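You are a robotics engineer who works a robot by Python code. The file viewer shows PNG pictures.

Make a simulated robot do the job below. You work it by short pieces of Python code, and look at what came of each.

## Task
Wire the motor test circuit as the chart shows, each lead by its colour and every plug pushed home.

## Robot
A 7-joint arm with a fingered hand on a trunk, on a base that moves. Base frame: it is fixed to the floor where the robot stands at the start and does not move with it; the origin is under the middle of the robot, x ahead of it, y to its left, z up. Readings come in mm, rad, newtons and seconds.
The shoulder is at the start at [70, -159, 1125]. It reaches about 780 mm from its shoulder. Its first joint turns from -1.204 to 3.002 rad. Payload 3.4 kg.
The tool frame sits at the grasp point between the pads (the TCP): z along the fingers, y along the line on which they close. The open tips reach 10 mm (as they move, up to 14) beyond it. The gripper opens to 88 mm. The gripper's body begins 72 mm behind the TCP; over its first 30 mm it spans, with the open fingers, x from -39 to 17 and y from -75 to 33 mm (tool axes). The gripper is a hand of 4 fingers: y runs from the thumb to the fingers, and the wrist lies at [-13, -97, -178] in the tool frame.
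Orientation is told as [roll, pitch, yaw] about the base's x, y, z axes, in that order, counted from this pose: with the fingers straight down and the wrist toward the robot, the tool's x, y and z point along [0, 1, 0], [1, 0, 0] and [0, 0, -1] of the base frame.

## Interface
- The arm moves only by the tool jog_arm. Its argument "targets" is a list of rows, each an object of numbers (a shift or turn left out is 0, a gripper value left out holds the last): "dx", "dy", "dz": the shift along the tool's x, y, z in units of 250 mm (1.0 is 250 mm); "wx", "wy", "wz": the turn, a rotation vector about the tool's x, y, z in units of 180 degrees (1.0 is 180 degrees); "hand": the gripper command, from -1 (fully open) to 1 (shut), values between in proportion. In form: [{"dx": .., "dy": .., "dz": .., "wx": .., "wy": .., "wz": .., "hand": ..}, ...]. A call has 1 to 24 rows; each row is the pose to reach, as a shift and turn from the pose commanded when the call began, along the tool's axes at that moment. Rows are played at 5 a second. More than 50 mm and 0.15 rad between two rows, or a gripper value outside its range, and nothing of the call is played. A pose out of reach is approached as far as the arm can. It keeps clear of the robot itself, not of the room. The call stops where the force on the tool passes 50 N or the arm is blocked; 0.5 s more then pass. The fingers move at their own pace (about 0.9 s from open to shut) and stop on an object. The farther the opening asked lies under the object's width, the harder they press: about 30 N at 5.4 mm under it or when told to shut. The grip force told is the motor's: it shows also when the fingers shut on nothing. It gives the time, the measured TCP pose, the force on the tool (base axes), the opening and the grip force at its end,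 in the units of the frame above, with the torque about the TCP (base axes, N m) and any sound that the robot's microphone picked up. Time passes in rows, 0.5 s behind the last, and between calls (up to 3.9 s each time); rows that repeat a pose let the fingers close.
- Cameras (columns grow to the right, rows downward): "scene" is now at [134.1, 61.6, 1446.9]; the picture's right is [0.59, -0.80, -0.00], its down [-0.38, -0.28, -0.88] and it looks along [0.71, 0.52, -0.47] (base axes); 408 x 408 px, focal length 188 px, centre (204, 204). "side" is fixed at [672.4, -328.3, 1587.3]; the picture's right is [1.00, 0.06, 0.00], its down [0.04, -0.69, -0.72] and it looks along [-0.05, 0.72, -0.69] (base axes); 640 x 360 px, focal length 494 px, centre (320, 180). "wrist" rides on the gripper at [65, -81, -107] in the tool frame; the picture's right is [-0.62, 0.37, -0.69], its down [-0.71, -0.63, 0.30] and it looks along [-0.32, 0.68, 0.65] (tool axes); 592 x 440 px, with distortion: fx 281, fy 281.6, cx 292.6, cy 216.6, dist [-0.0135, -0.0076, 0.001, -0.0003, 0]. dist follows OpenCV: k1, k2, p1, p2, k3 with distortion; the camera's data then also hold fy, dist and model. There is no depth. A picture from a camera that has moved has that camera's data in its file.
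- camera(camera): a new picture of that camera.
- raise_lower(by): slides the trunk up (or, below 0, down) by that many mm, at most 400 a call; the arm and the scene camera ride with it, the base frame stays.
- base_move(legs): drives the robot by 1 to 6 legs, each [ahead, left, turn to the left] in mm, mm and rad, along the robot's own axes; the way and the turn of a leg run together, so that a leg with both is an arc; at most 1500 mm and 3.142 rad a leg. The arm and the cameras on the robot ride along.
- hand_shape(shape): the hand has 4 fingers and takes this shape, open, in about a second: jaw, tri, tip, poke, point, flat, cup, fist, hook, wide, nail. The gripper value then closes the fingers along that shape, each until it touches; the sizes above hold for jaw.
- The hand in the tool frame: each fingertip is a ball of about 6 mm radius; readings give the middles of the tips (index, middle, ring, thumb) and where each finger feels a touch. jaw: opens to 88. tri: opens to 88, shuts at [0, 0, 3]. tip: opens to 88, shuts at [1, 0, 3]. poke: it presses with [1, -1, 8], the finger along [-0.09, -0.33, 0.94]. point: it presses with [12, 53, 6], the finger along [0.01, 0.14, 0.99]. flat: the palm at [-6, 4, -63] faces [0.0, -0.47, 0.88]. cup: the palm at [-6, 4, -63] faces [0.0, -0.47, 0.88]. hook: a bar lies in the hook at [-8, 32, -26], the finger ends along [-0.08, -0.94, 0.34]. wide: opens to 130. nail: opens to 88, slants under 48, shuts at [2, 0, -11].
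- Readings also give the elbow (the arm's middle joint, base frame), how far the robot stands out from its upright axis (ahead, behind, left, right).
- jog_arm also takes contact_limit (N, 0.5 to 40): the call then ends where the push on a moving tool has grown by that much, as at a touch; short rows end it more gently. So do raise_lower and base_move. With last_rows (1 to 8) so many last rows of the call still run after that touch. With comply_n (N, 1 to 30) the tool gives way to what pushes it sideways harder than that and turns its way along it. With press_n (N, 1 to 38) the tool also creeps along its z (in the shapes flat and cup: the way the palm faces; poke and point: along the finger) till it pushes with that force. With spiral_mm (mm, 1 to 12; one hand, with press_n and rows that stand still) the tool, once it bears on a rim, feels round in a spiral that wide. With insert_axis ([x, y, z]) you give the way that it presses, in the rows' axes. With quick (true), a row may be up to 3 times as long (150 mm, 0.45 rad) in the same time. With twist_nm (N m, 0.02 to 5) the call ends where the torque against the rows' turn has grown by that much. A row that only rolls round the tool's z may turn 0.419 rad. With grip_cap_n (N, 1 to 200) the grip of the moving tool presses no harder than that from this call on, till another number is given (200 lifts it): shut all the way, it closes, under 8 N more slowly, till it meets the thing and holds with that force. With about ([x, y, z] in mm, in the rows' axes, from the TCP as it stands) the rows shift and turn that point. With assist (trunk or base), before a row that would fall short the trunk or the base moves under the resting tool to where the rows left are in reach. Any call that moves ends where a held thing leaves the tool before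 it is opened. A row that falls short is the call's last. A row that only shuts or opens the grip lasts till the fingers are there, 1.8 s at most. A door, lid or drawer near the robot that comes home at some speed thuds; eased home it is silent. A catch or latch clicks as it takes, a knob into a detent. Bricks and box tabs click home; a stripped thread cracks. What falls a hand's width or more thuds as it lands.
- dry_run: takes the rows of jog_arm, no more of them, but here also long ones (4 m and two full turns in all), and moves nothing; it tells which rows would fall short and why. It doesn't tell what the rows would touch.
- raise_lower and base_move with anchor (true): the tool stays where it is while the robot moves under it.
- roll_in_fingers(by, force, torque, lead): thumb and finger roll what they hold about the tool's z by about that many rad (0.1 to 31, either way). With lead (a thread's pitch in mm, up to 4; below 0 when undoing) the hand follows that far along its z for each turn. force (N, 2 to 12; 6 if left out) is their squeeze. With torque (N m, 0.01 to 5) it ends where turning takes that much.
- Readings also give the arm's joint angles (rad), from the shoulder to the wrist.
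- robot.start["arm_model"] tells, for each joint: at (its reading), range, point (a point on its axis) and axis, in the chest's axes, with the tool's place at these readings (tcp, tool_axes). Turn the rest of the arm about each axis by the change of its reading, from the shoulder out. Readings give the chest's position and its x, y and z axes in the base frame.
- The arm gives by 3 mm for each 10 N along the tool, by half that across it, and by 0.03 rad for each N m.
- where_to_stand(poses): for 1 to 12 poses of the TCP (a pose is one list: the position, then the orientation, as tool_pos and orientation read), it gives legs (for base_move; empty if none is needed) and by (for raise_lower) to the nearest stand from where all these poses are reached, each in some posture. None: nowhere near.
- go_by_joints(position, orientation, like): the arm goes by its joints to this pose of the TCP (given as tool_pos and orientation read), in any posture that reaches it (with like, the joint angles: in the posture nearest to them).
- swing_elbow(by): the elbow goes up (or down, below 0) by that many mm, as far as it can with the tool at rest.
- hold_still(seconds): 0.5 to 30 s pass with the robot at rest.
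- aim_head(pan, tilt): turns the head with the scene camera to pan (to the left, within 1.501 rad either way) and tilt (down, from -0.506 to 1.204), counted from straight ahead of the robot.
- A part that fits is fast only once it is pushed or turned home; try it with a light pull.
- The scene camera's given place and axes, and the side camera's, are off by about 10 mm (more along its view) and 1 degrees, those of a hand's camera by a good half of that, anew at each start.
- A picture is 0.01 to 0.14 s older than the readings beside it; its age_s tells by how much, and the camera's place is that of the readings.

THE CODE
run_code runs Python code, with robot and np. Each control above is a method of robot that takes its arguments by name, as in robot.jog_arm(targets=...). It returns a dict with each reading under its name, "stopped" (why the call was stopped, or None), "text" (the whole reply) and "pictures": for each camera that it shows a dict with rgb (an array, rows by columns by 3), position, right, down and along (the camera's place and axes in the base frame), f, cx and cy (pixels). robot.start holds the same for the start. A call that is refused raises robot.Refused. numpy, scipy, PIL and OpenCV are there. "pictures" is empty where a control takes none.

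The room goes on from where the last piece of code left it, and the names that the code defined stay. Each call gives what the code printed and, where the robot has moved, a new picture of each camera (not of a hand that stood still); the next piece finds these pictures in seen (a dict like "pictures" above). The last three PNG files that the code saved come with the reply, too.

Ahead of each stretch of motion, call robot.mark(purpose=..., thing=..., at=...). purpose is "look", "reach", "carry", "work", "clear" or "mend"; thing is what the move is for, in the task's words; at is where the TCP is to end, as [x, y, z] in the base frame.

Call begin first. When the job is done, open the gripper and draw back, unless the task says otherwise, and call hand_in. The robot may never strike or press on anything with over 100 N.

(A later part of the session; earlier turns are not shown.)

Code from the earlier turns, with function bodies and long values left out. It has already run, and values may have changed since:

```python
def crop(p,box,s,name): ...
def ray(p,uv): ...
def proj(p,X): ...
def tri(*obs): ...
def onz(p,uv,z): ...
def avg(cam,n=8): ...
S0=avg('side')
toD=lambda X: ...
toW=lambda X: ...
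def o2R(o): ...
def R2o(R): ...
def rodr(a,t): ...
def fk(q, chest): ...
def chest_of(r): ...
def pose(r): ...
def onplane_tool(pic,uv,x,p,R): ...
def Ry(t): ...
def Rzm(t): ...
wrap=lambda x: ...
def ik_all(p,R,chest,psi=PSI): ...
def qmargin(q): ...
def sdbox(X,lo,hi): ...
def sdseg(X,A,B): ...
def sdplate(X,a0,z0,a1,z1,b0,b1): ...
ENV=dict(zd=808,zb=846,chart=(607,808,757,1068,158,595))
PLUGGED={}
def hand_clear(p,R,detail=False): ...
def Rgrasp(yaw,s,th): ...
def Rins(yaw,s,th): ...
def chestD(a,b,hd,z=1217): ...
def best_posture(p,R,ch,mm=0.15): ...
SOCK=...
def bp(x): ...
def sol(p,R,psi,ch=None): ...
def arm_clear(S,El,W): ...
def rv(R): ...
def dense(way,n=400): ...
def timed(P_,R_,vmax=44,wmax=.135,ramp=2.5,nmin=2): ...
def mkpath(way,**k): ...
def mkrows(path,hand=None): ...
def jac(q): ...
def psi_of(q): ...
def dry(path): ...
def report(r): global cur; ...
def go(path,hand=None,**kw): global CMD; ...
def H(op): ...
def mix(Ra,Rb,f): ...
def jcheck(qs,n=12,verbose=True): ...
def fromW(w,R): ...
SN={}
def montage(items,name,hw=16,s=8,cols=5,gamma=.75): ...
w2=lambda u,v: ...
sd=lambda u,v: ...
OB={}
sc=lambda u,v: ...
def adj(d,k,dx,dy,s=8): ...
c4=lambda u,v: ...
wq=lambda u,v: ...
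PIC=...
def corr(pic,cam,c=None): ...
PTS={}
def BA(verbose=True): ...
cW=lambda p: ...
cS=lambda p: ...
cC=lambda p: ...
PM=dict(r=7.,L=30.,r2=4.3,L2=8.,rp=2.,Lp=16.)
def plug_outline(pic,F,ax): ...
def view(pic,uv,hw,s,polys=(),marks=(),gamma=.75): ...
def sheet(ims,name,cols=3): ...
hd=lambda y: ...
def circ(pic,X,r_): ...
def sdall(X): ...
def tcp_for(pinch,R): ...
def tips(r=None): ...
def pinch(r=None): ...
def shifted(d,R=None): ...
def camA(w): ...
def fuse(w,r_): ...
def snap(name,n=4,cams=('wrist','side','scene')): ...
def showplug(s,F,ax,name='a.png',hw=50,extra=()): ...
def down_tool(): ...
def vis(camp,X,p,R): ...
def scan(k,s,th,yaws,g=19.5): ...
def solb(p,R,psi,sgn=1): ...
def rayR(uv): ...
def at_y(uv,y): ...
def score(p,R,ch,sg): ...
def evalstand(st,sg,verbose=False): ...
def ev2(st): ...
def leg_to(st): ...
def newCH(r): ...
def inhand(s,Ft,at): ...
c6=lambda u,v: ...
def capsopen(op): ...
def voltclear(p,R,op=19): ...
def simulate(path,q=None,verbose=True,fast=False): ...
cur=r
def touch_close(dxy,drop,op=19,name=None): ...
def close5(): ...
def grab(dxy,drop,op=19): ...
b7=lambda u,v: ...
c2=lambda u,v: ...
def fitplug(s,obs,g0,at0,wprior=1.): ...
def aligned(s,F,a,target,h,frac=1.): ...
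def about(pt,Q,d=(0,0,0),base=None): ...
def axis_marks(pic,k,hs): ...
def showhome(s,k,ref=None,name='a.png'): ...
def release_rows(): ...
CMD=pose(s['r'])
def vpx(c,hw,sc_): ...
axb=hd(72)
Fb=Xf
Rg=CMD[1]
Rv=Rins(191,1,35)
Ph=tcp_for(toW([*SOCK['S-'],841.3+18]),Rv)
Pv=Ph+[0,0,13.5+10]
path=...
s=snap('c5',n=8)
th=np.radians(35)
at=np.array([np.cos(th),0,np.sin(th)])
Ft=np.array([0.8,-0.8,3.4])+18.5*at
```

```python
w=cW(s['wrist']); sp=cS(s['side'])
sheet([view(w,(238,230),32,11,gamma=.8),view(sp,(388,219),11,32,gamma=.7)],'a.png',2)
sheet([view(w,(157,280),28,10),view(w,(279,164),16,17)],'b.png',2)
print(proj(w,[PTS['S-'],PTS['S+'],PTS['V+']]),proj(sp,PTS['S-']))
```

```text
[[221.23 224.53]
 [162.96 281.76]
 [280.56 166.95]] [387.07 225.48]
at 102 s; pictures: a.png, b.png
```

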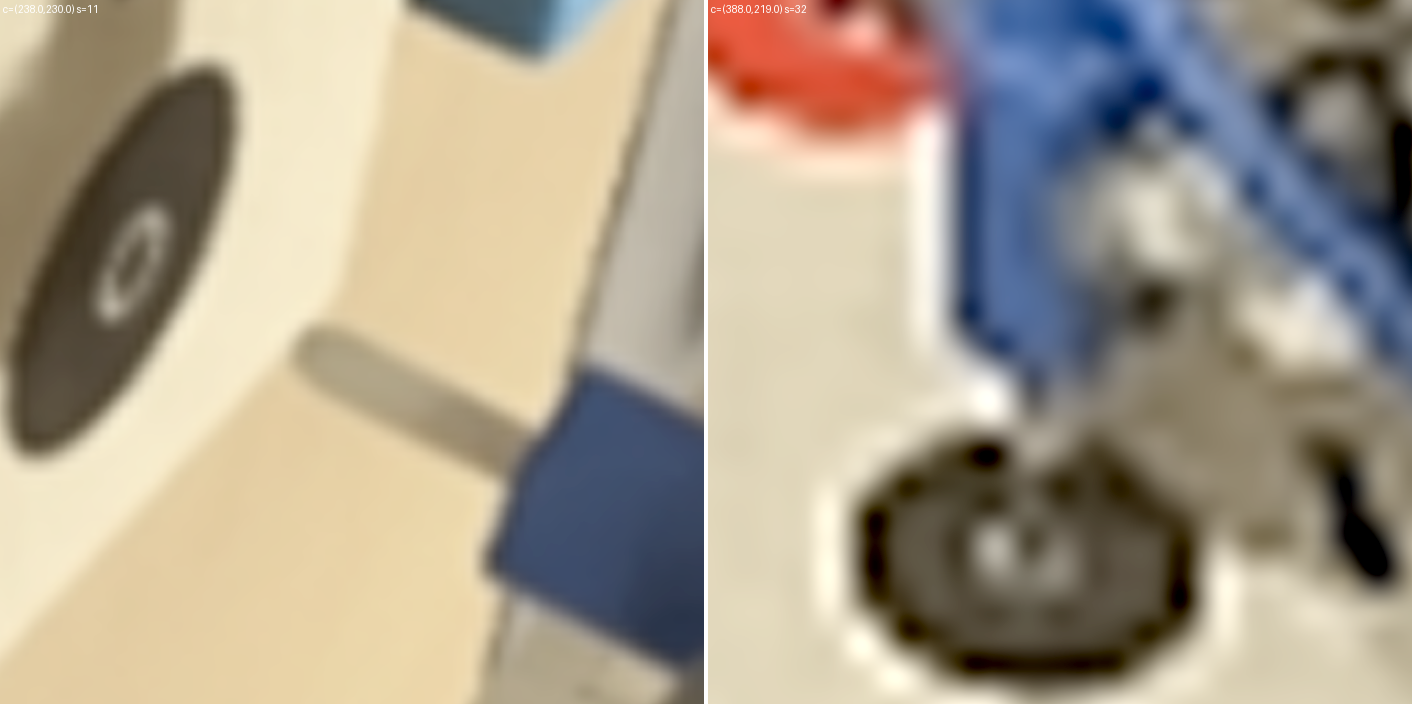

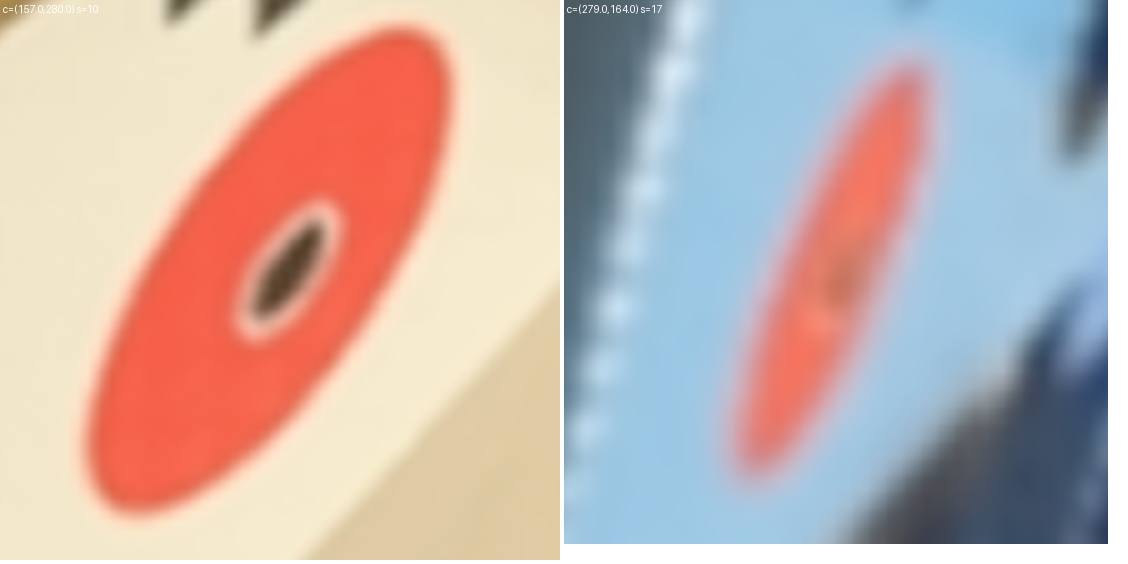

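```python
OB['Wf']={'S-':(218.1,222.1),'S+':(157.8,279.1),'V+':(279.2,164.2)}; PIC['Wf']=(s['wrist'],'wrist',s['r'])
BA(False)
for k in SOCK: SOCK[k]=tuple(toD(PTS[k])[:2])
def rel(s,k,wsock,wpts,ssock,spts):
    w=cW(s['wrist']); sp=cS(s['side']); ow=proj(w,PTS[k])-wsock; os_=proj(sp,PTS[k])-ssock; print('offsets',ow,os_); out=[]
    for a_,b_ in zip(wpts,spts):
        X,e=tri((w,np.array(a_)+ow),(sp,np.array(b_)+os_)); print(toD(X-PTS[k]),e); out.append(X)
    return out
X=rel(s,'S-',(218.1,222.1),[(234.9,230.3),(255.1,240.5)],(387.06,225.2),[(387.2,222.0),(387.6,218.2)])
print(toD(pinch(s['r'])-PTS['S-']), toD(PTS['S-']))
```

```text
cost 40.8 zd 800.3 zb 840.3 {'wrist': array([-0.52,  6.96, -5.81, -0.51, -0.53,  0.18]), 'side': array([ 0.92,  2.14,  3.13, -0.11,  0.22,  0.18]), 'scene': array([-4.12,  0.52,  8.91, -0.27,  0.76,  0.67])}
big: {('Wa', 'thumb'): [1.6, 0.3], ('S0', 'deskBR'): [-0.3, 1.4], ('W0', 'deskBR'): [0.3, -1.9], ('S1', 'idx'): [-2.1, -0.3], ('We', 'idx'): [1.0, -1.5]}
offsets [0.71 0.62] [0.01 0.32]
[-0.93 -0.67 10.5 ] [0.02 0.02]
[-1.9  -1.55 23.11] [0.3 0.3]
[-0.7   0.78 40.22] [825.55 122.58 840.27]
at 102 s; pictures: none, as the robot has not moved
```

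```python
ENV.update(zd=800.3,zb=840.3)
robot.mark(purpose='work',thing='blue plug into motor sense minus',at=[round(x) for x in PTS['S-']+[0,0,20]])
def lower(dxy,h):
    """h: height of the pin's apex over the socket"""
    z0=pinch()[2]; zs=[h*.35,h-2.5,h-.8]+[h+x for x in(.8,2.5,4.2,6,8)]
    r=go([shifted(toW([dxy[0],dxy[1],-z])) for z in zs],hand=1,contact_limit=3)
    print('went down',round(z0-pinch()[2],1),'depth',round(z0-pinch()[2]-h,1)); return r
r=lower((0.9,0.7),8.5)
s=snap('c6',n=6); showhome(s,'S-')
```

```text
stopped stopped in row 8: the force on the tool changed by as much as was asked; the commanded pose now lies on the row's line, as far along as the tool got | tcpD [825.42 123.81 870.7 ] | err [0. 0. 0.] [0. 0. 0.] | F [ 0.14 -0.24  1.5 ] M [-0.03, -0.03, 0.01] | open 8.3 3.1 | q [ 1.88  0.34  0.14  1.81  2.28  1.32 -1.04] psi 17 trunk 1213
    fingertips: [[1.1, 8.5, 4.8], [-7.2, -2.3, -45.6], [-20.3, -4.9, -51.4], [1.1, -10.7, 1.6]]
    touch: [[1.0, 5.3, 4.2], -, -, [1.3, -6.8, 3.1]]
    joints allow a turn about the tool's z of: [4.538, -1.92]
    stopped in row 8: the force on the tool changed by as much as was asked; the commanded pose now lies on the row's line, as far along as the tool got
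went down 12.9 depth 4.4
at 105 s; pictures: scene, wrist, side, a.png
```

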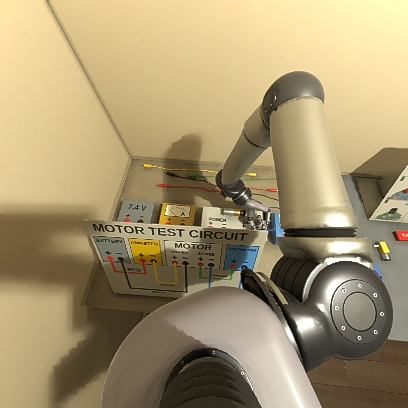

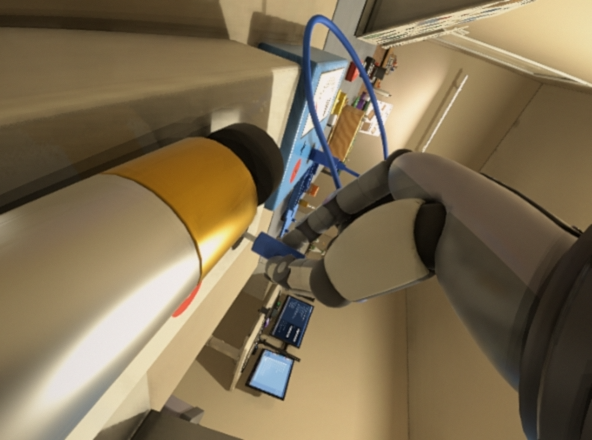

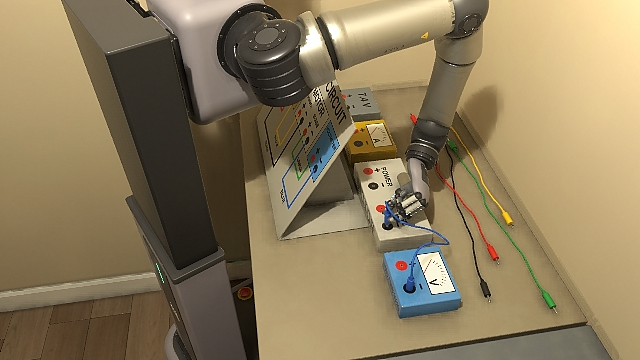

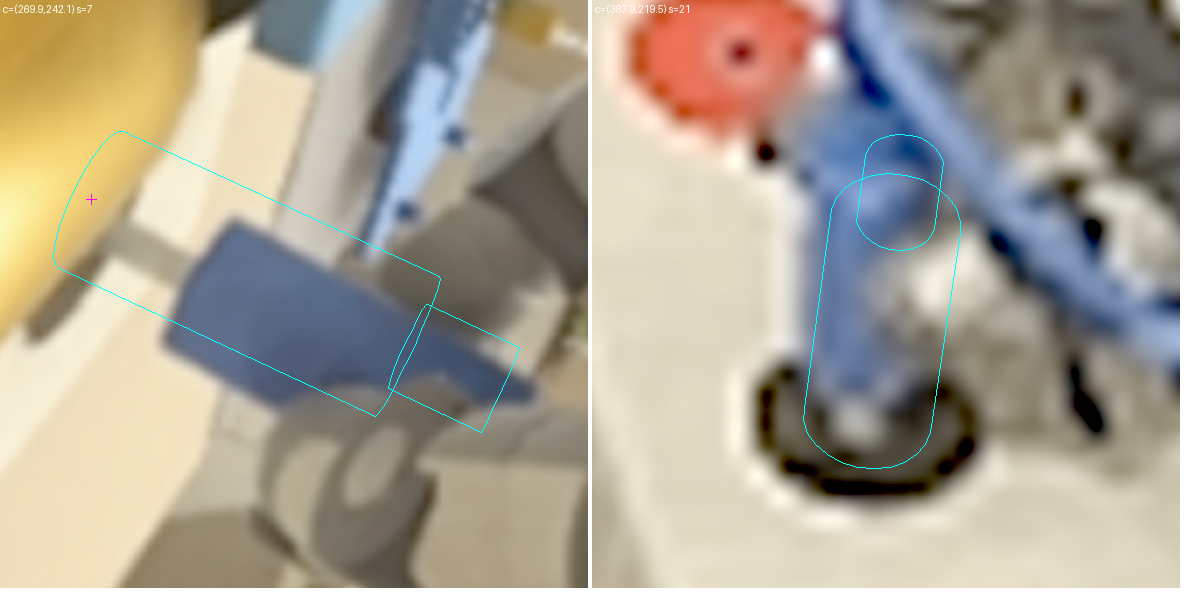

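```python
pb=shifted(toW([2.0,-1.5,0]))
r=go([pb]+[(pb[0]+[0,0,-z],pb[1]) for z in(1,2,3,3,3)],hand=1,press_n=5,insert_axis=down_tool(),grip_cap_n=7)
s=snap('c7',n=6); showhome(s,'S-'); print(toD(pinch(s['r'])-PTS['S-']))
```

```text
stopped None | tcpD [829.04 122.24 866.9 ] | err [0. 0. 0.] [0. 0. 0.] | F [ 0.23 -1.09  1.6 ] M [0.02, -0.01, 0.0] | open 7.5 6.7 | q [ 1.86  0.35  0.14  1.79  2.28  1.32 -1.05] psi 17 trunk 1213
    mean force: [0.11, -0.13, 3.42]
    fingertips: [[0.5, 9.7, 2.5], [-6.6, -2.6, -47.8], [-21.2, -3.6, -53.7], [1.1, -10.7, 1.6]]
    touch: [[1.1, 5.1, 4.1], -, -, [1.3, -6.0, 2.3]]
    joints allow a turn about the tool's z of: [4.538, -1.92]
[ 2.4   0.11 24.34]
at 106 s; pictures: scene, wrist, side, a.png
```

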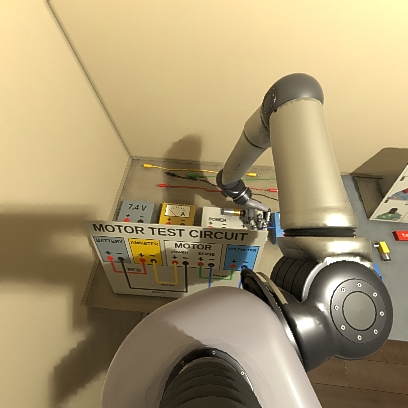

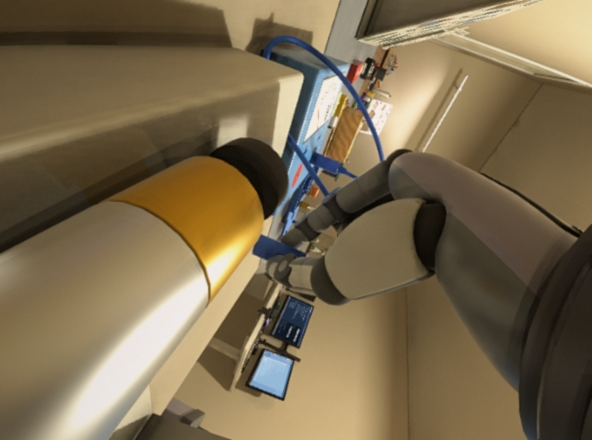

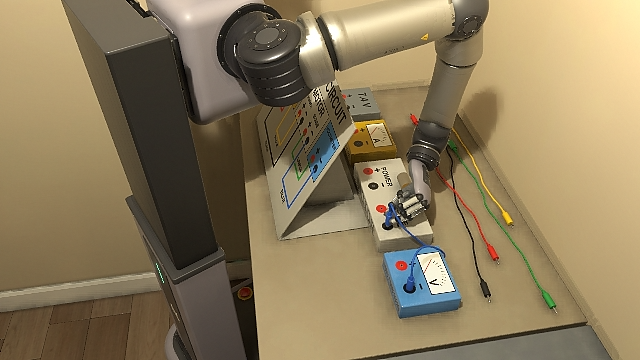

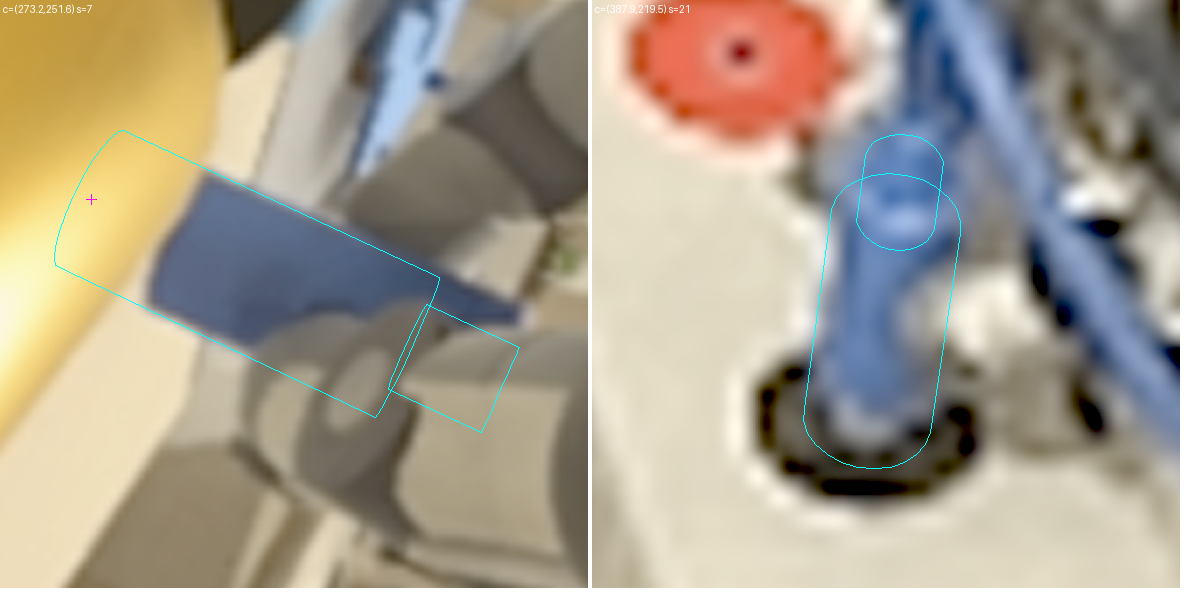

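```python
def push_home(pre=(1.5,3,4.5,6,7),n=7,f=16,cap=11):
    path=[shifted([0,0,-z]) for z in pre]; path+=[path[-1]]*n
    return go(path,hand=1,press_n=f,insert_axis=down_tool(),grip_cap_n=cap)
r=push_home()
s=snap('c8',n=6); showhome(s,'S-'); print(toD(pinch(s['r'])-PTS['S-']))
```

```text
stopped None | tcpD [829.75 122.98 857.1 ] | err [0. 0. 0.] [0. 0. 0.] | F [ 1.86  1.17 14.  ] M [-0.04, 0.02, -0.01] | open 5.8 11.2 | q [ 1.82  0.34  0.15  1.76  2.27  1.32 -1.05] psi 16 trunk 1213
    mean force: [0.85, 0.75, 10.22]
    fingertips: [[3.7, 8.0, 3.9], [-6.9, -1.3, -48.8], [-20.5, -2.1, -54.9], [0.4, -9.8, 2.0]]
    touch: [[3.4, 5.1, 5.1], -, -, [0.6, -6.1, 3.0]]
    joints allow a turn about the tool's z of: [4.538, -1.92]
    heard: snap
[ 2.43  0.94 13.15]
at 109 s; pictures: scene, wrist, side, a.png
```

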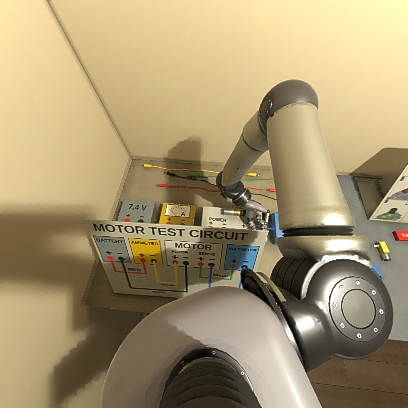

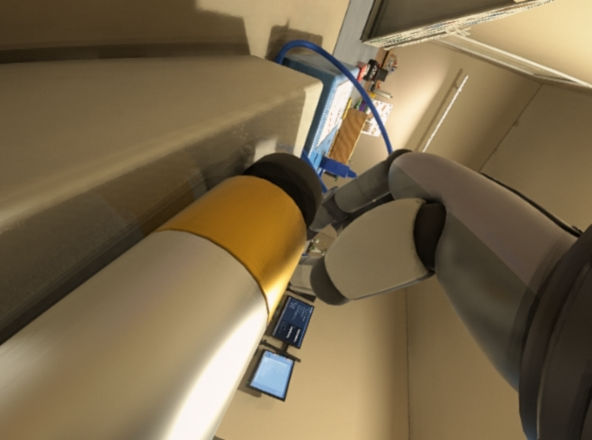

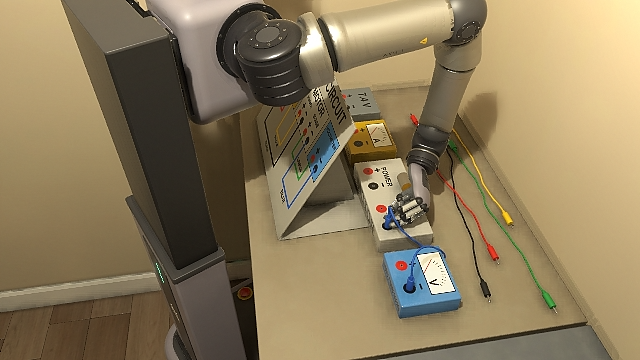

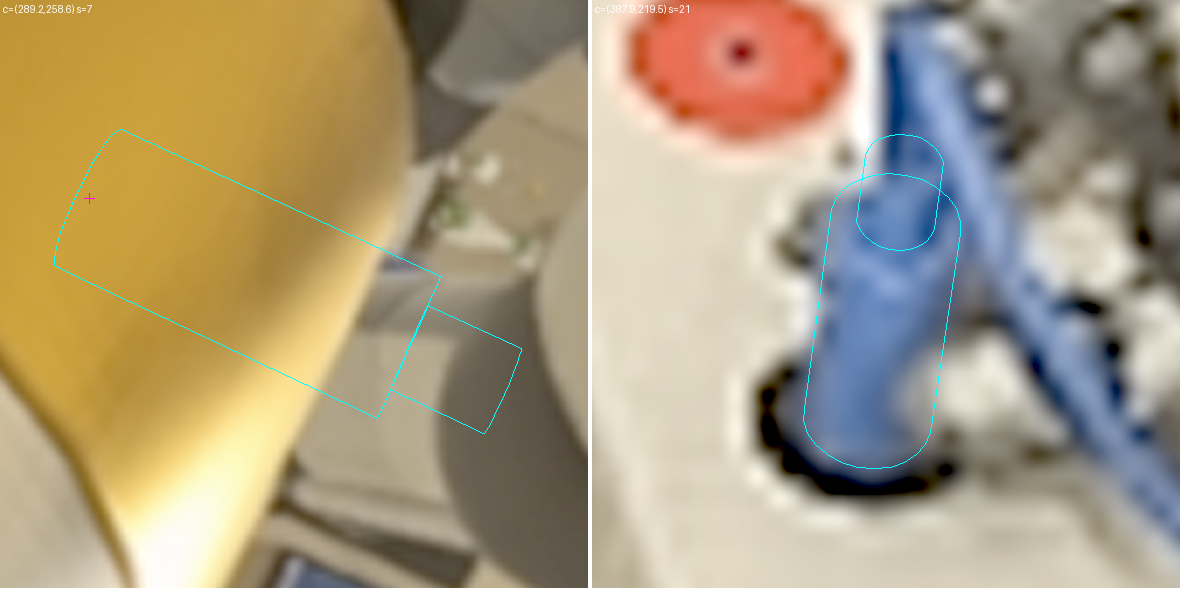

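```python
def pull_release(k,op=26,target=2.5):
    global CMD
    Fz=cur['wrist_force'][2]; up=.56*(Fz+target)
    robot.mark(purpose='work',thing=f'plug in {k}, light pull',at=[round(x) for x in CMD[0]])
    r=go([shifted([0,0,up*f]) for f in(.45,.85,1,1,1)],hand=1,grip_cap_n=7)
    s=snap('pull'+k,n=6); showhome(s,k,name='b.png'); print('pinch height',round(pinch(s['r'])[2]-PTS[k][2],1))
    return r
def release(k,op=26):
    global CMD
    robot.mark(purpose='clear',thing=f'plug in {k}',at=[round(x) for x in CMD[0]])
    r=go([shifted([0,0,-1.])]*3,hand=H(op)); CMD=pose(r); PLUGGED[k]=SOCK[k]; return r
r=pull_release('S-')
```

```text
stopped None | tcpD [829.82 122.45 861.5 ] | err [ 0.07 -0.53 -4.84] [ 0.33  0.12 -0.  ] | F [ 0.16  0.99 -4.5 ] M [0.03, -0.05, 0.0] | open 6.0 7.1 | q [ 1.85  0.35  0.15  1.78  2.27  1.31 -1.05] psi 17 trunk 1213
    mean force: [0.33, 1.2, -3.96]
    fingertips: [[1.0, 8.6, 3.9], [-6.9, -1.3, -48.8], [-20.5, -2.1, -54.9], [4.2, -10.1, 2.0]]
    touch: [[0.1, 3.7, 3.5], -, -, [3.3, -6.7, 3.4]]
    joints allow a turn about the tool's z of: [4.538, -1.92]
pinch height 17.2
at 110 s; pictures: scene, wrist, side, b.png
```

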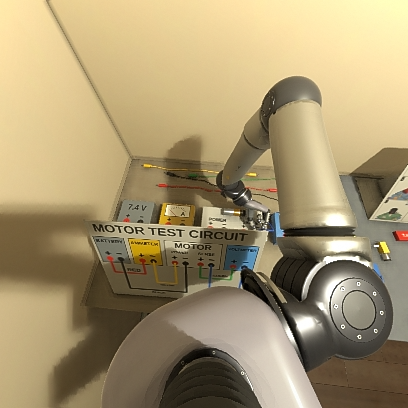

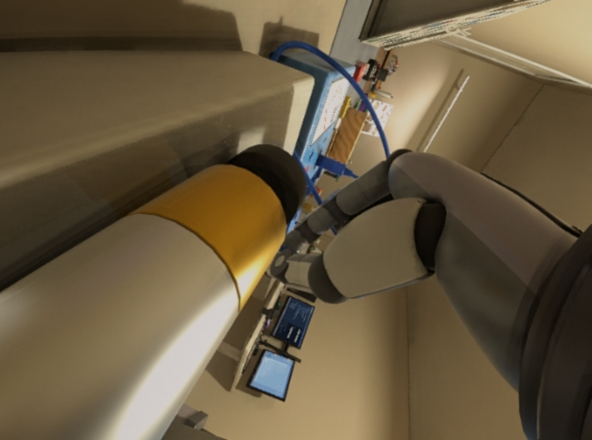

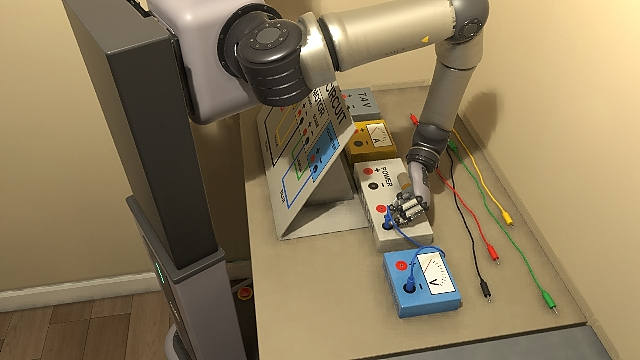

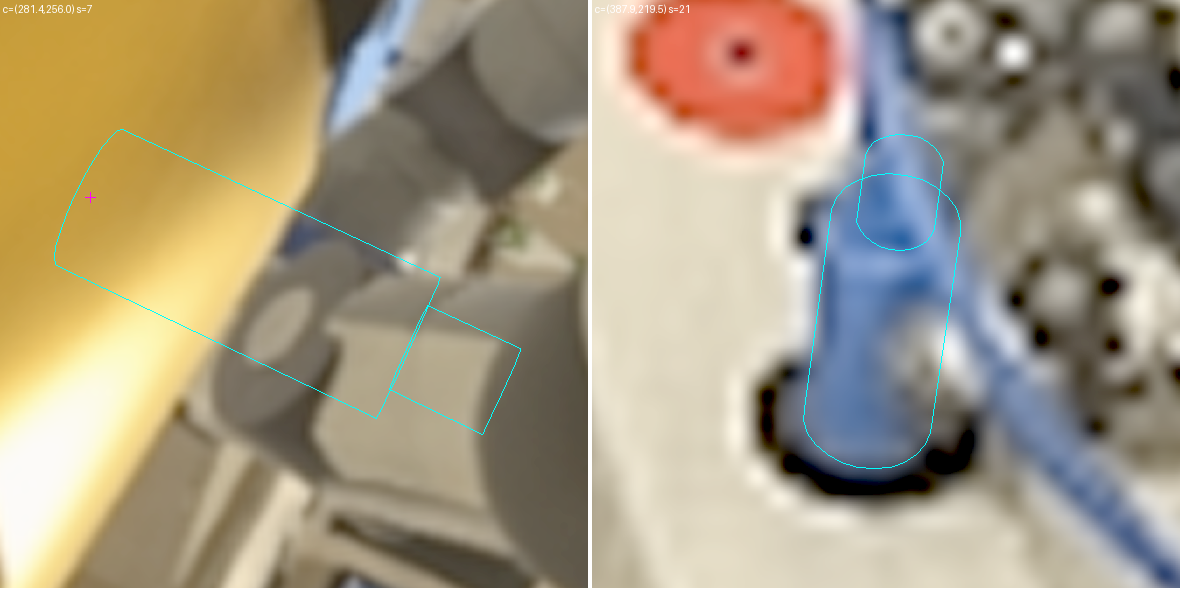

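```python
sp=cS(S0)
def plug_side(pic,uf,ur):
    Xf=onz(pic,uf,806.3); Xr=onz(pic,ur,806.3); a=(Xf-Xr)/np.linalg.norm(Xf-Xr); print('front',toD(Xf),'len',round(np.linalg.norm(Xf-Xr),1),'heading',round(np.degrees(np.arctan2(*toD(a)[[1,0]])),1)); return Xf,a
w=cW(SN['b4']['wrist']); sheet([view(w,(118,58),45,7)],'a.png')
print(toD(PTS['redR']))
Xf,axr=plug_side(w,(133,69),(88,42)); print(toD(onz(w,(153,80),806.3)))
Fr=PTS['redR']+hd(-90)*14; Fr[2]=806.3; axr=hd(-90); G=Fr-axr*21; G[2]=807.5
R2=Rgrasp(-90,-1,32); print(hand_clear(tcp_for(G,R2),R2,True))
sv=CMD; CMD=pose(cur); R_=CMD[1]; c0=CMD[0]
way=[(c0+hd(11)*22+[0,0,24],R_),(toW([930,110,935]),mix(R_,R2,.35)),(toW([1010,55,885]),mix(R_,R2,.92)),(tcp_for(G+[0,0,16],R2),R2)]
path=mkpath(way,vmax=40); o=simulate(path); dry(path)
CMD=(tcp_for(G,R2),R2)
for yaw in(145,160):
    Rv=Rins(yaw,-1,32); Ph=tcp_for(PTS['B+']+[0,0,17],Rv); Pv=Ph+[0,0,28]; print('==',yaw,hand_clear(Ph,Rv,True))
    p3=mkpath([(CMD[0]+[0,0,30],R2),(toW([1000,110,905]),mix(R2,Rv,.3)),(toW([960,300,945]),mix(R2,Rv,.8)),(toW([880,520,925]),Rv),(Pv,Rv)],vmax=42,wmax=.13); o3=simulate(p3,q=o[-1][0])
CMD=sv
```

```text
[1020.26   42.07  807.11]
front [1018.43   26.13  806.3 ] len 29.3 heading -88.0
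[1019.78   13.34  806.3 ]
{'desk': (14, 8), 'boxes': (20, 18), 'motor': (10, 18)}
0 [835. 124. 867.] [ 1.85  0.35  0.15  1.76  2.28  1.33 -1.07] psi17 h22 a79 e0 (-72, 128)
3 [899. 119. 923.] [ 2.06  0.34  0.13  1.78  2.15  1.4  -1.23] psi17 h63 a113 e0 (-84, 128)
6 [942. 105. 934.] [ 2.19  0.32  0.07  1.94  1.84  1.21 -1.29] psi15 h88 a127 e0 (-88, 128)
9 [981.  78. 918.] [ 2.24  0.33 -0.07  2.07  1.35  0.95 -1.18] psi9 h99 a123 e0 (-88, 128)
12 [1016.   52.  857.] [ 2.07  0.49 -0.16  2.02  0.65  0.88 -0.91] psi6 h47 a106 e0 (-84, 128)
14 [1020.   50.  826.] [ 1.95  0.53 -0.12  1.94  0.54  0.9  -0.86] psi6 h20 a78 e0 (-80, 128)
rows 15 min hand 20 min arm 78 qm 0.42 maxerr 0.3
dry: every row is in reach
== 145 {'desk': (45, 1), 'boxes': (5, 1)}
0 [1020.   50.  818.] [ 1.92  0.53 -0.1   1.92  0.54  0.9  -0.86] psi5 h15 a70 e0 (-80, 128)
4 [1005.   92.  895.] [ 2.43  0.63 -0.3   2.14  0.36  0.48 -0.96] psi14 h87 a124 e0 (-96, 128)
8 [988. 164. 925.] [ 2.6   0.8  -0.31  2.04  0.26 -0.08 -1.01] psi26 h88 a132 e0 (-100, 128)
12 [961. 296. 945.] [ 2.28  0.92  0.14  1.89  0.33 -0.43 -1.02] psi41 h103 a102 e0 (-96, 128)
16 [909. 454. 935.] [ 1.73  0.73  0.73  1.74  0.55 -0.42 -1.16] psi55 h90 a95 e0 (-80, 128)
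20 [845. 577. 891.] [ 1.38  0.42  1.03  1.53  0.66 -0.23 -1.29] psi71 h38 a52 e0 (-44, 96)
21 [841. 583. 886.] [ 1.36  0.4   1.04  1.51  0.66 -0.22 -1.3 ] psi72 h33 a48 e0 (-44, 96)
rows 22 min hand 15 min arm 48 qm 0.37 maxerr 0.3
== 160 {'desk': (45, 1), 'boxes': (5, 1)}
0 [1020.   50.  818.] [ 1.92  0.53 -0.1   1.92  0.54  0.9  -0.86] psi5 h15 a70 e0 (-80, 128)
4 [1007.   89.  893.] [ 2.4   0.6  -0.3   2.12  0.38  0.46 -0.99] psi12 h84 a127 e0 (-96, 128)
8 [990. 152. 921.] [ 2.54  0.71 -0.31  2.    0.29 -0.15 -1.07] psi20 h83 a122 e0 (-104, 128)
12 [969. 263. 943.] [ 2.31  0.77  0.02  1.79  0.32 -0.61 -1.07] psi30 h79 a76 e0 (-100, 128)
16 [923. 418. 939.] [ 1.86  0.59  0.49  1.57  0.49 -0.76 -1.12] psi40 h77 a74 e0 (-88, 128)
20 [857. 561. 905.] [ 1.58  0.24  0.73  1.32  0.63 -0.66 -1.13] psi49 h51 a74 e0 (-59, 100)
22 [841. 583. 886.] [ 1.51  0.17  0.75  1.25  0.64 -0.63 -1.14] psi51 h33 a65 e0 (-52, 96)
rows 23 min hand 15 min arm 65 qm 0.39 maxerr 0.3
at 110 s; pictures: scene, wrist, side, a.png
```

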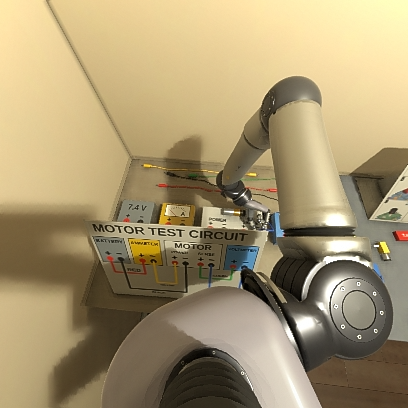

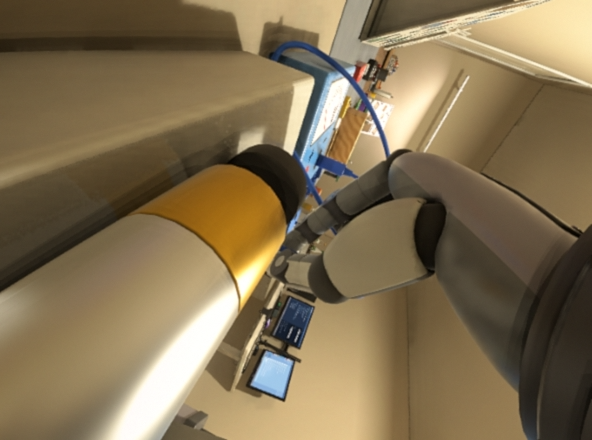

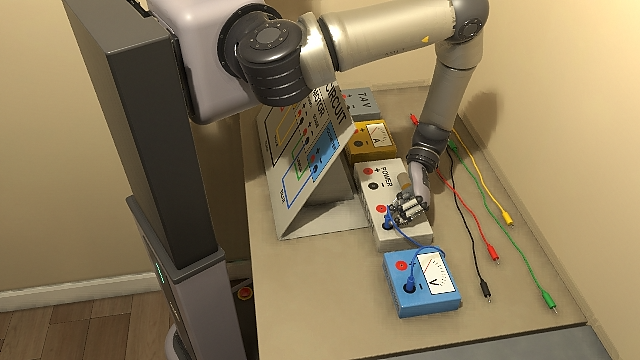

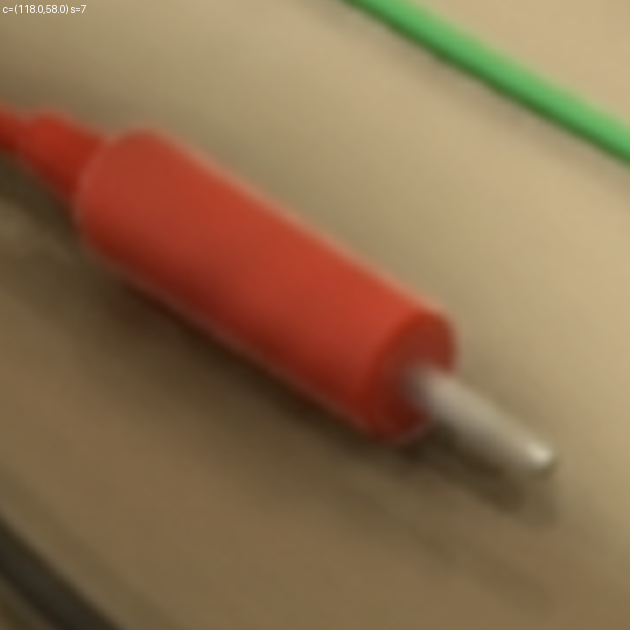

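```python
r=release('S-')
R2=Rgrasp(-89,-1,33); Fr=toW([1019.8,27.3,806.3]); axr=hd(-89); G=Fr-axr*21; G[2]=807.5
robot.mark(purpose='reach',thing='red lead, right plug',at=[round(x) for x in G])
R_=CMD[1]; c0=CMD[0]
way=[(c0+hd(11)*24+[0,0,22],R_),(toW([930,125,935]),mix(R_,R2,.35)),(toW([1012,58,885]),mix(R_,R2,.92)),(tcp_for(G+[0,0,15],R2),R2)]
path=mkpath(way,vmax=40); n=len(path)
r=go(path,hand=[H(26)]*4+[H(21)]*(n-4))
s=snap('d1'); print(toD(tips(s['r']))[[0,3]],toD(pinch(s['r'])),toD(G)); showplug(s,Fr,axr)
```

```text
stopped None | tcpD [829.45 122.65 861.4 ] | err [-0.29 -0.34 -3.94] [ 0.21  0.1  -0.  ] | F [-0.31  0.8  -0.8 ] M [0.05, 0.0, 0.0] | open 22.1 0.0 | q [ 1.84  0.35  0.15  1.78  2.27  1.32 -1.05] psi 17 trunk 1213
    mean force: [0.42, 0.29, -0.42]
    fingertips: [[-0.3, 18.3, 4.1], [-7.1, -3.1, -44.4], [-20.5, -6.3, -48.9], [0.6, -19.5, 3.1]]
    joints allow a turn about the tool's z of: [4.538, -1.92]
stopped None | tcpD [1019.32   49.51  824.8 ] | err [-0.09 -0.06 -0.21] [-0.12  0.11 -0.02] | F [0.24 0.14 0.6 ] M [-0.03, -0.01, -0.01] | open 21.0 0.1 | q [ 1.95  0.5  -0.13  1.95  0.54  0.9  -0.85] psi 4 trunk 1213
    fingertips: [[0.9, 16.0, 3.1], [-7.7, -3.4, -40.2], [-21.4, -5.4, -47.7], [-0.5, -16.8, 2.2]]
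    joints allow a turn about the tool's z of: [5.236, -3.84]
[[1035.55   48.87  821.5 ]
 [1002.77   47.62  823.09]] [1019.16   48.24  822.29] [1019.43   48.3   807.5 ]
at 115 s; pictures: scene, wrist, side, a.png
```

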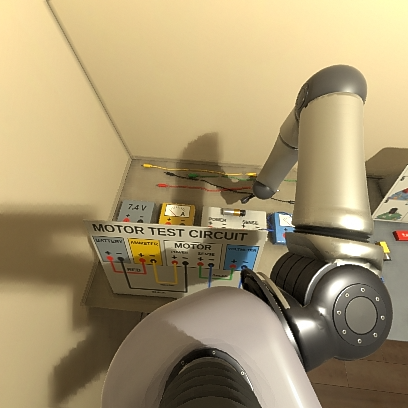

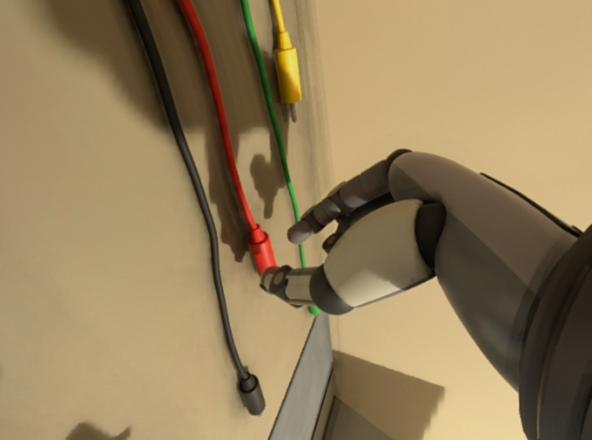

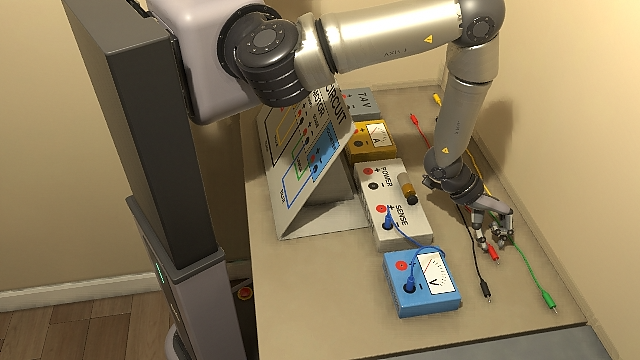

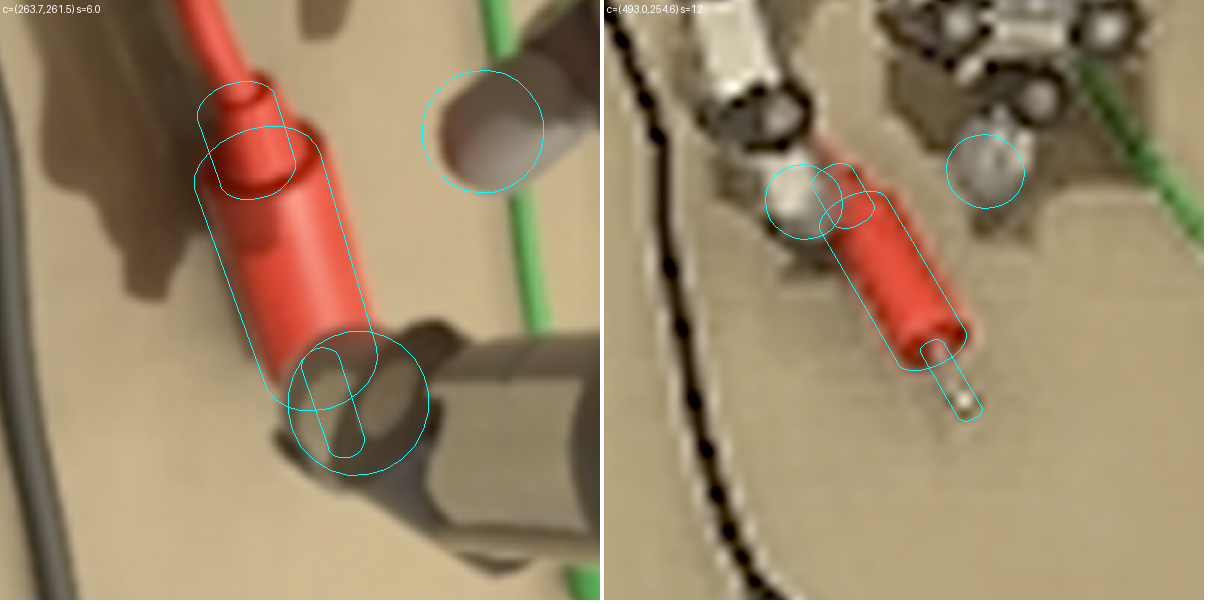

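```python
Fr=Fr+toW([0.4,1.0,0])
r=grab((0.7,1.1),14.5,op=21)
s=snap('d2'); print(toD(pinch(s['r']))); showplug(s,Fr,axr)
```

```text
stopped None | tcpD [1019.44   51.54  809.8 ] | err [0. 0. 0.] [0. 0. 0.] | F [ 0.36 -0.2   3.2 ] M [0.01, -0.05, -0.03] | open 8.7 4.9 | q [ 1.89  0.49 -0.11  1.9   0.53  0.91 -0.84] psi 3 trunk 1213
    mean force: [0.56, 0.14, 3.99]
    fingertips: [[1.0, 11.5, 4.4], [-7.2, -2.6, -42.5], [-21.0, -6.8, -49.6], [0.0, -10.4, 1.6]]
    touch: [[2.1, 8.6, 6.3], -, -, [0.8, -4.8, 2.4]]
    joints allow a turn about the tool's z of: [5.061, -3.84]
[[1030.97   50.15  805.58]
 [1009.06   50.51  808.45]]
[1019.96   49.8   807.02]
at 117 s; pictures: scene, wrist, side, a.png
```

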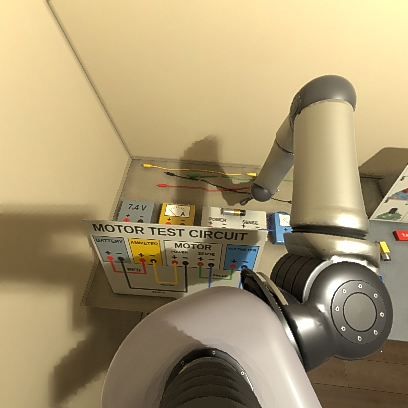

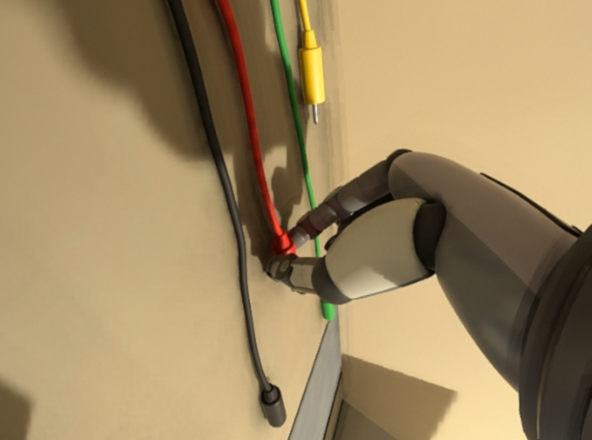

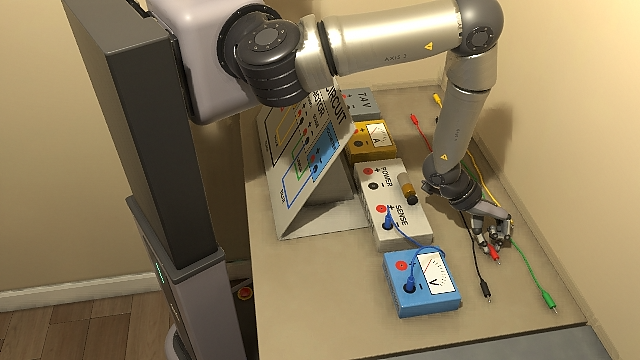

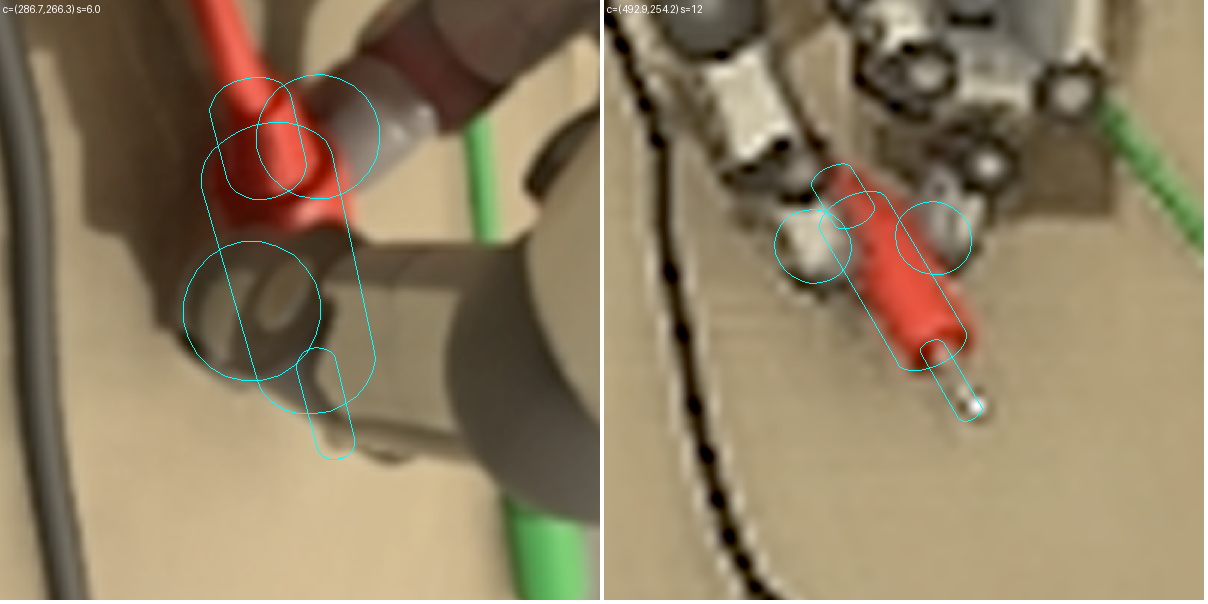

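```python
robot.mark(purpose='carry',thing='red lead, right plug to battery plus',at=[round(x) for x in PTS['B+']+[0,0,20]])
Rg=CMD[1]; Rv=Rins(158,-1,33); Ph=tcp_for(PTS['B+']+[0,0,21],Rv); Pv=Ph+[0,0,14+11]
path=mkpath([(CMD[0]+[0,0,30],Rg),(toW([1003,110,905]),mix(Rg,Rv,.3)),(toW([965,300,945]),mix(Rg,Rv,.8)),(toW([880,520,925]),Rv),(Pv,Rv)],vmax=42,wmax=.13)
o=simulate(path); dry(path)
assert len(path)<=24 and min(x[3] for x in o)>40
r=go(path,hand=1)
s=snap('d3',n=10)
th=np.radians(33); at=np.array([-np.cos(th),0,np.sin(th)]); Ft=np.array([0.6,0,3.2])+21.5*at
w=cW(s['wrist']); F,a=inhand(s,Ft,at)
sheet([view(w,(288,266),50,7,polys=plug_outline(w,F,a),marks=[proj(w,PTS['B+'])]),view(w,(294,296),22,16,gamma=.7)],'a.png',2); print(proj(w,PTS['B+']))
```

```text
0 [1019.   52.  818.] [ 1.9   0.49 -0.11  1.92  0.54  0.91 -0.84] psi4 h11 a67 e0 (-80, 128)
4 [1008.   90.  894.] [ 2.39  0.58 -0.3   2.12  0.37  0.47 -0.96] psi11 h83 a126 e0 (-96, 128)
8 [994. 152. 922.] [ 2.54  0.71 -0.31  2.    0.26 -0.13 -1.05] psi21 h80 a122 e0 (-104, 128)
12 [973. 265. 944.] [ 2.31  0.78  0.04  1.79  0.29 -0.58 -1.05] psi32 h79 a76 e0 (-100, 128)
16 [925. 419. 939.] [ 1.86  0.61  0.51  1.59  0.48 -0.71 -1.11] psi42 h81 a78 e0 (-88, 128)
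20 [857. 561. 906.] [ 1.58  0.28  0.76  1.37  0.61 -0.59 -1.14] psi51 h53 a75 e0 (-59, 100)
22 [841. 583. 888.] [ 1.51  0.21  0.79  1.31  0.63 -0.56 -1.15] psi53 h34 a66 e0 (-52, 96)
rows 23 min hand 11 min arm 66 qm 0.39 maxerr 0.3
dry: every row is in reach
stopped None | tcpD [839.   581.06 886.5 ] | err [-2.02 -1.96 -1.04] [ 0.07 -0.14  0.07] | F [ 0.56 -0.25  0.2 ] M [-0.03, -0.03, 0.01] | open 4.8 3.6 | q [ 1.51  0.23  0.81  1.34  0.6  -0.54 -1.14] psi 55 trunk 1209
    fingertips: [[1.0, 11.5, 4.4], [-7.3, -3.0, -45.0], [-21.4, -4.4, -52.3], [0.2, -9.1, 2.7]]
    touch: [[0.9, 7.3, 3.9], -, -, [0.6, -5.2, 4.3]]
    joints allow a turn about the tool's z of: [1.047, -0.873]
[298.55 297.25]
at 123 s; pictures: scene, wrist, side, a.png
```

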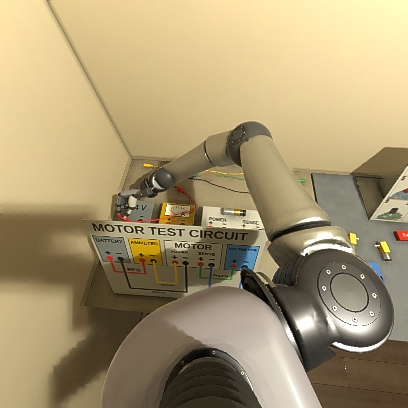

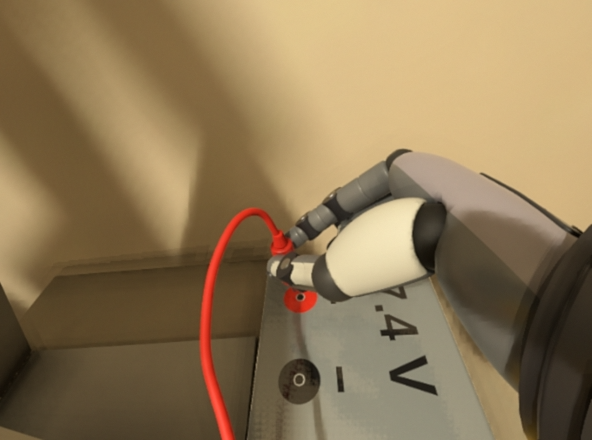

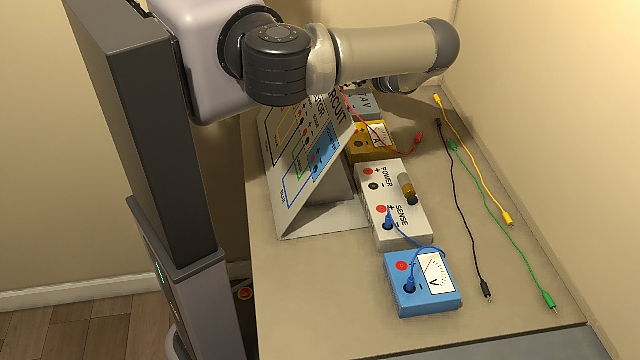

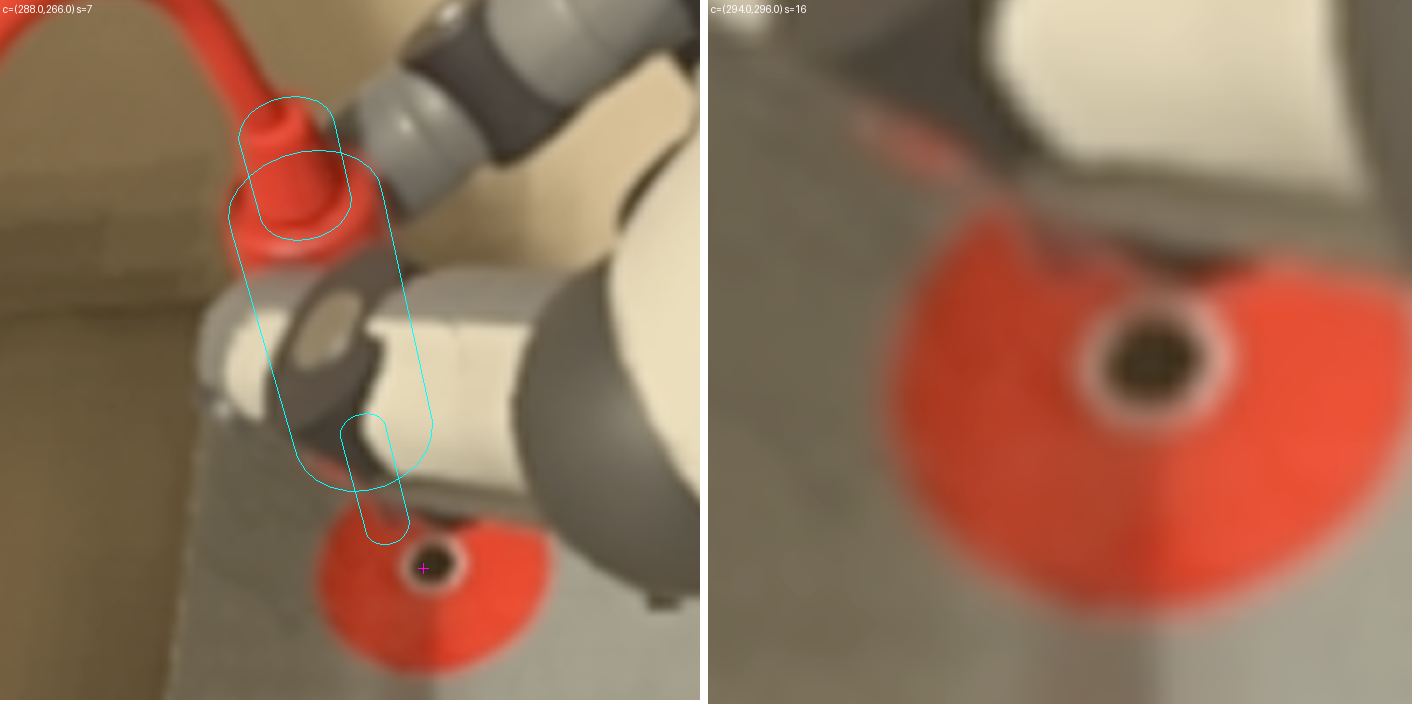

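```python
s=SN['d3']; w=cW(s['wrist'])
print(toD(pose(s['r'])[0]), toD(CMD[0]))
th=np.radians(33); Ft=np.array([0.6,0,3.2]); at=np.array([-np.cos(th),0,np.sin(th)])
F,ax=inhand(s,Ft+21.5*at,at); print('front',toD(F),'ax',toD(ax),'apex',toD(F+13.5*ax), 'sock',toD(PTS['B+']))
sheet([view(w,(296,290),20,15,gamma=.55,marks=[proj(w,PTS['B+']),proj(w,F+13.5*ax)]),view(w,(296,280),50,6,gamma=.6,polys=plug_outline(w,F,ax))],'a.png',2)
print(w['position'],toD(w['position']))
```

```text
[839.43 580.47 886.77] [841.01 583.02 887.54]
front [836.72 581.65 864.03] ax [ 0.  0. -1.] apex [836.77 581.68 850.53] sock [838.68 583.96 840.26]
[710.54 677.55 998.21] [858.9  475.64 998.21]
at 123 s; pictures: a.png
```

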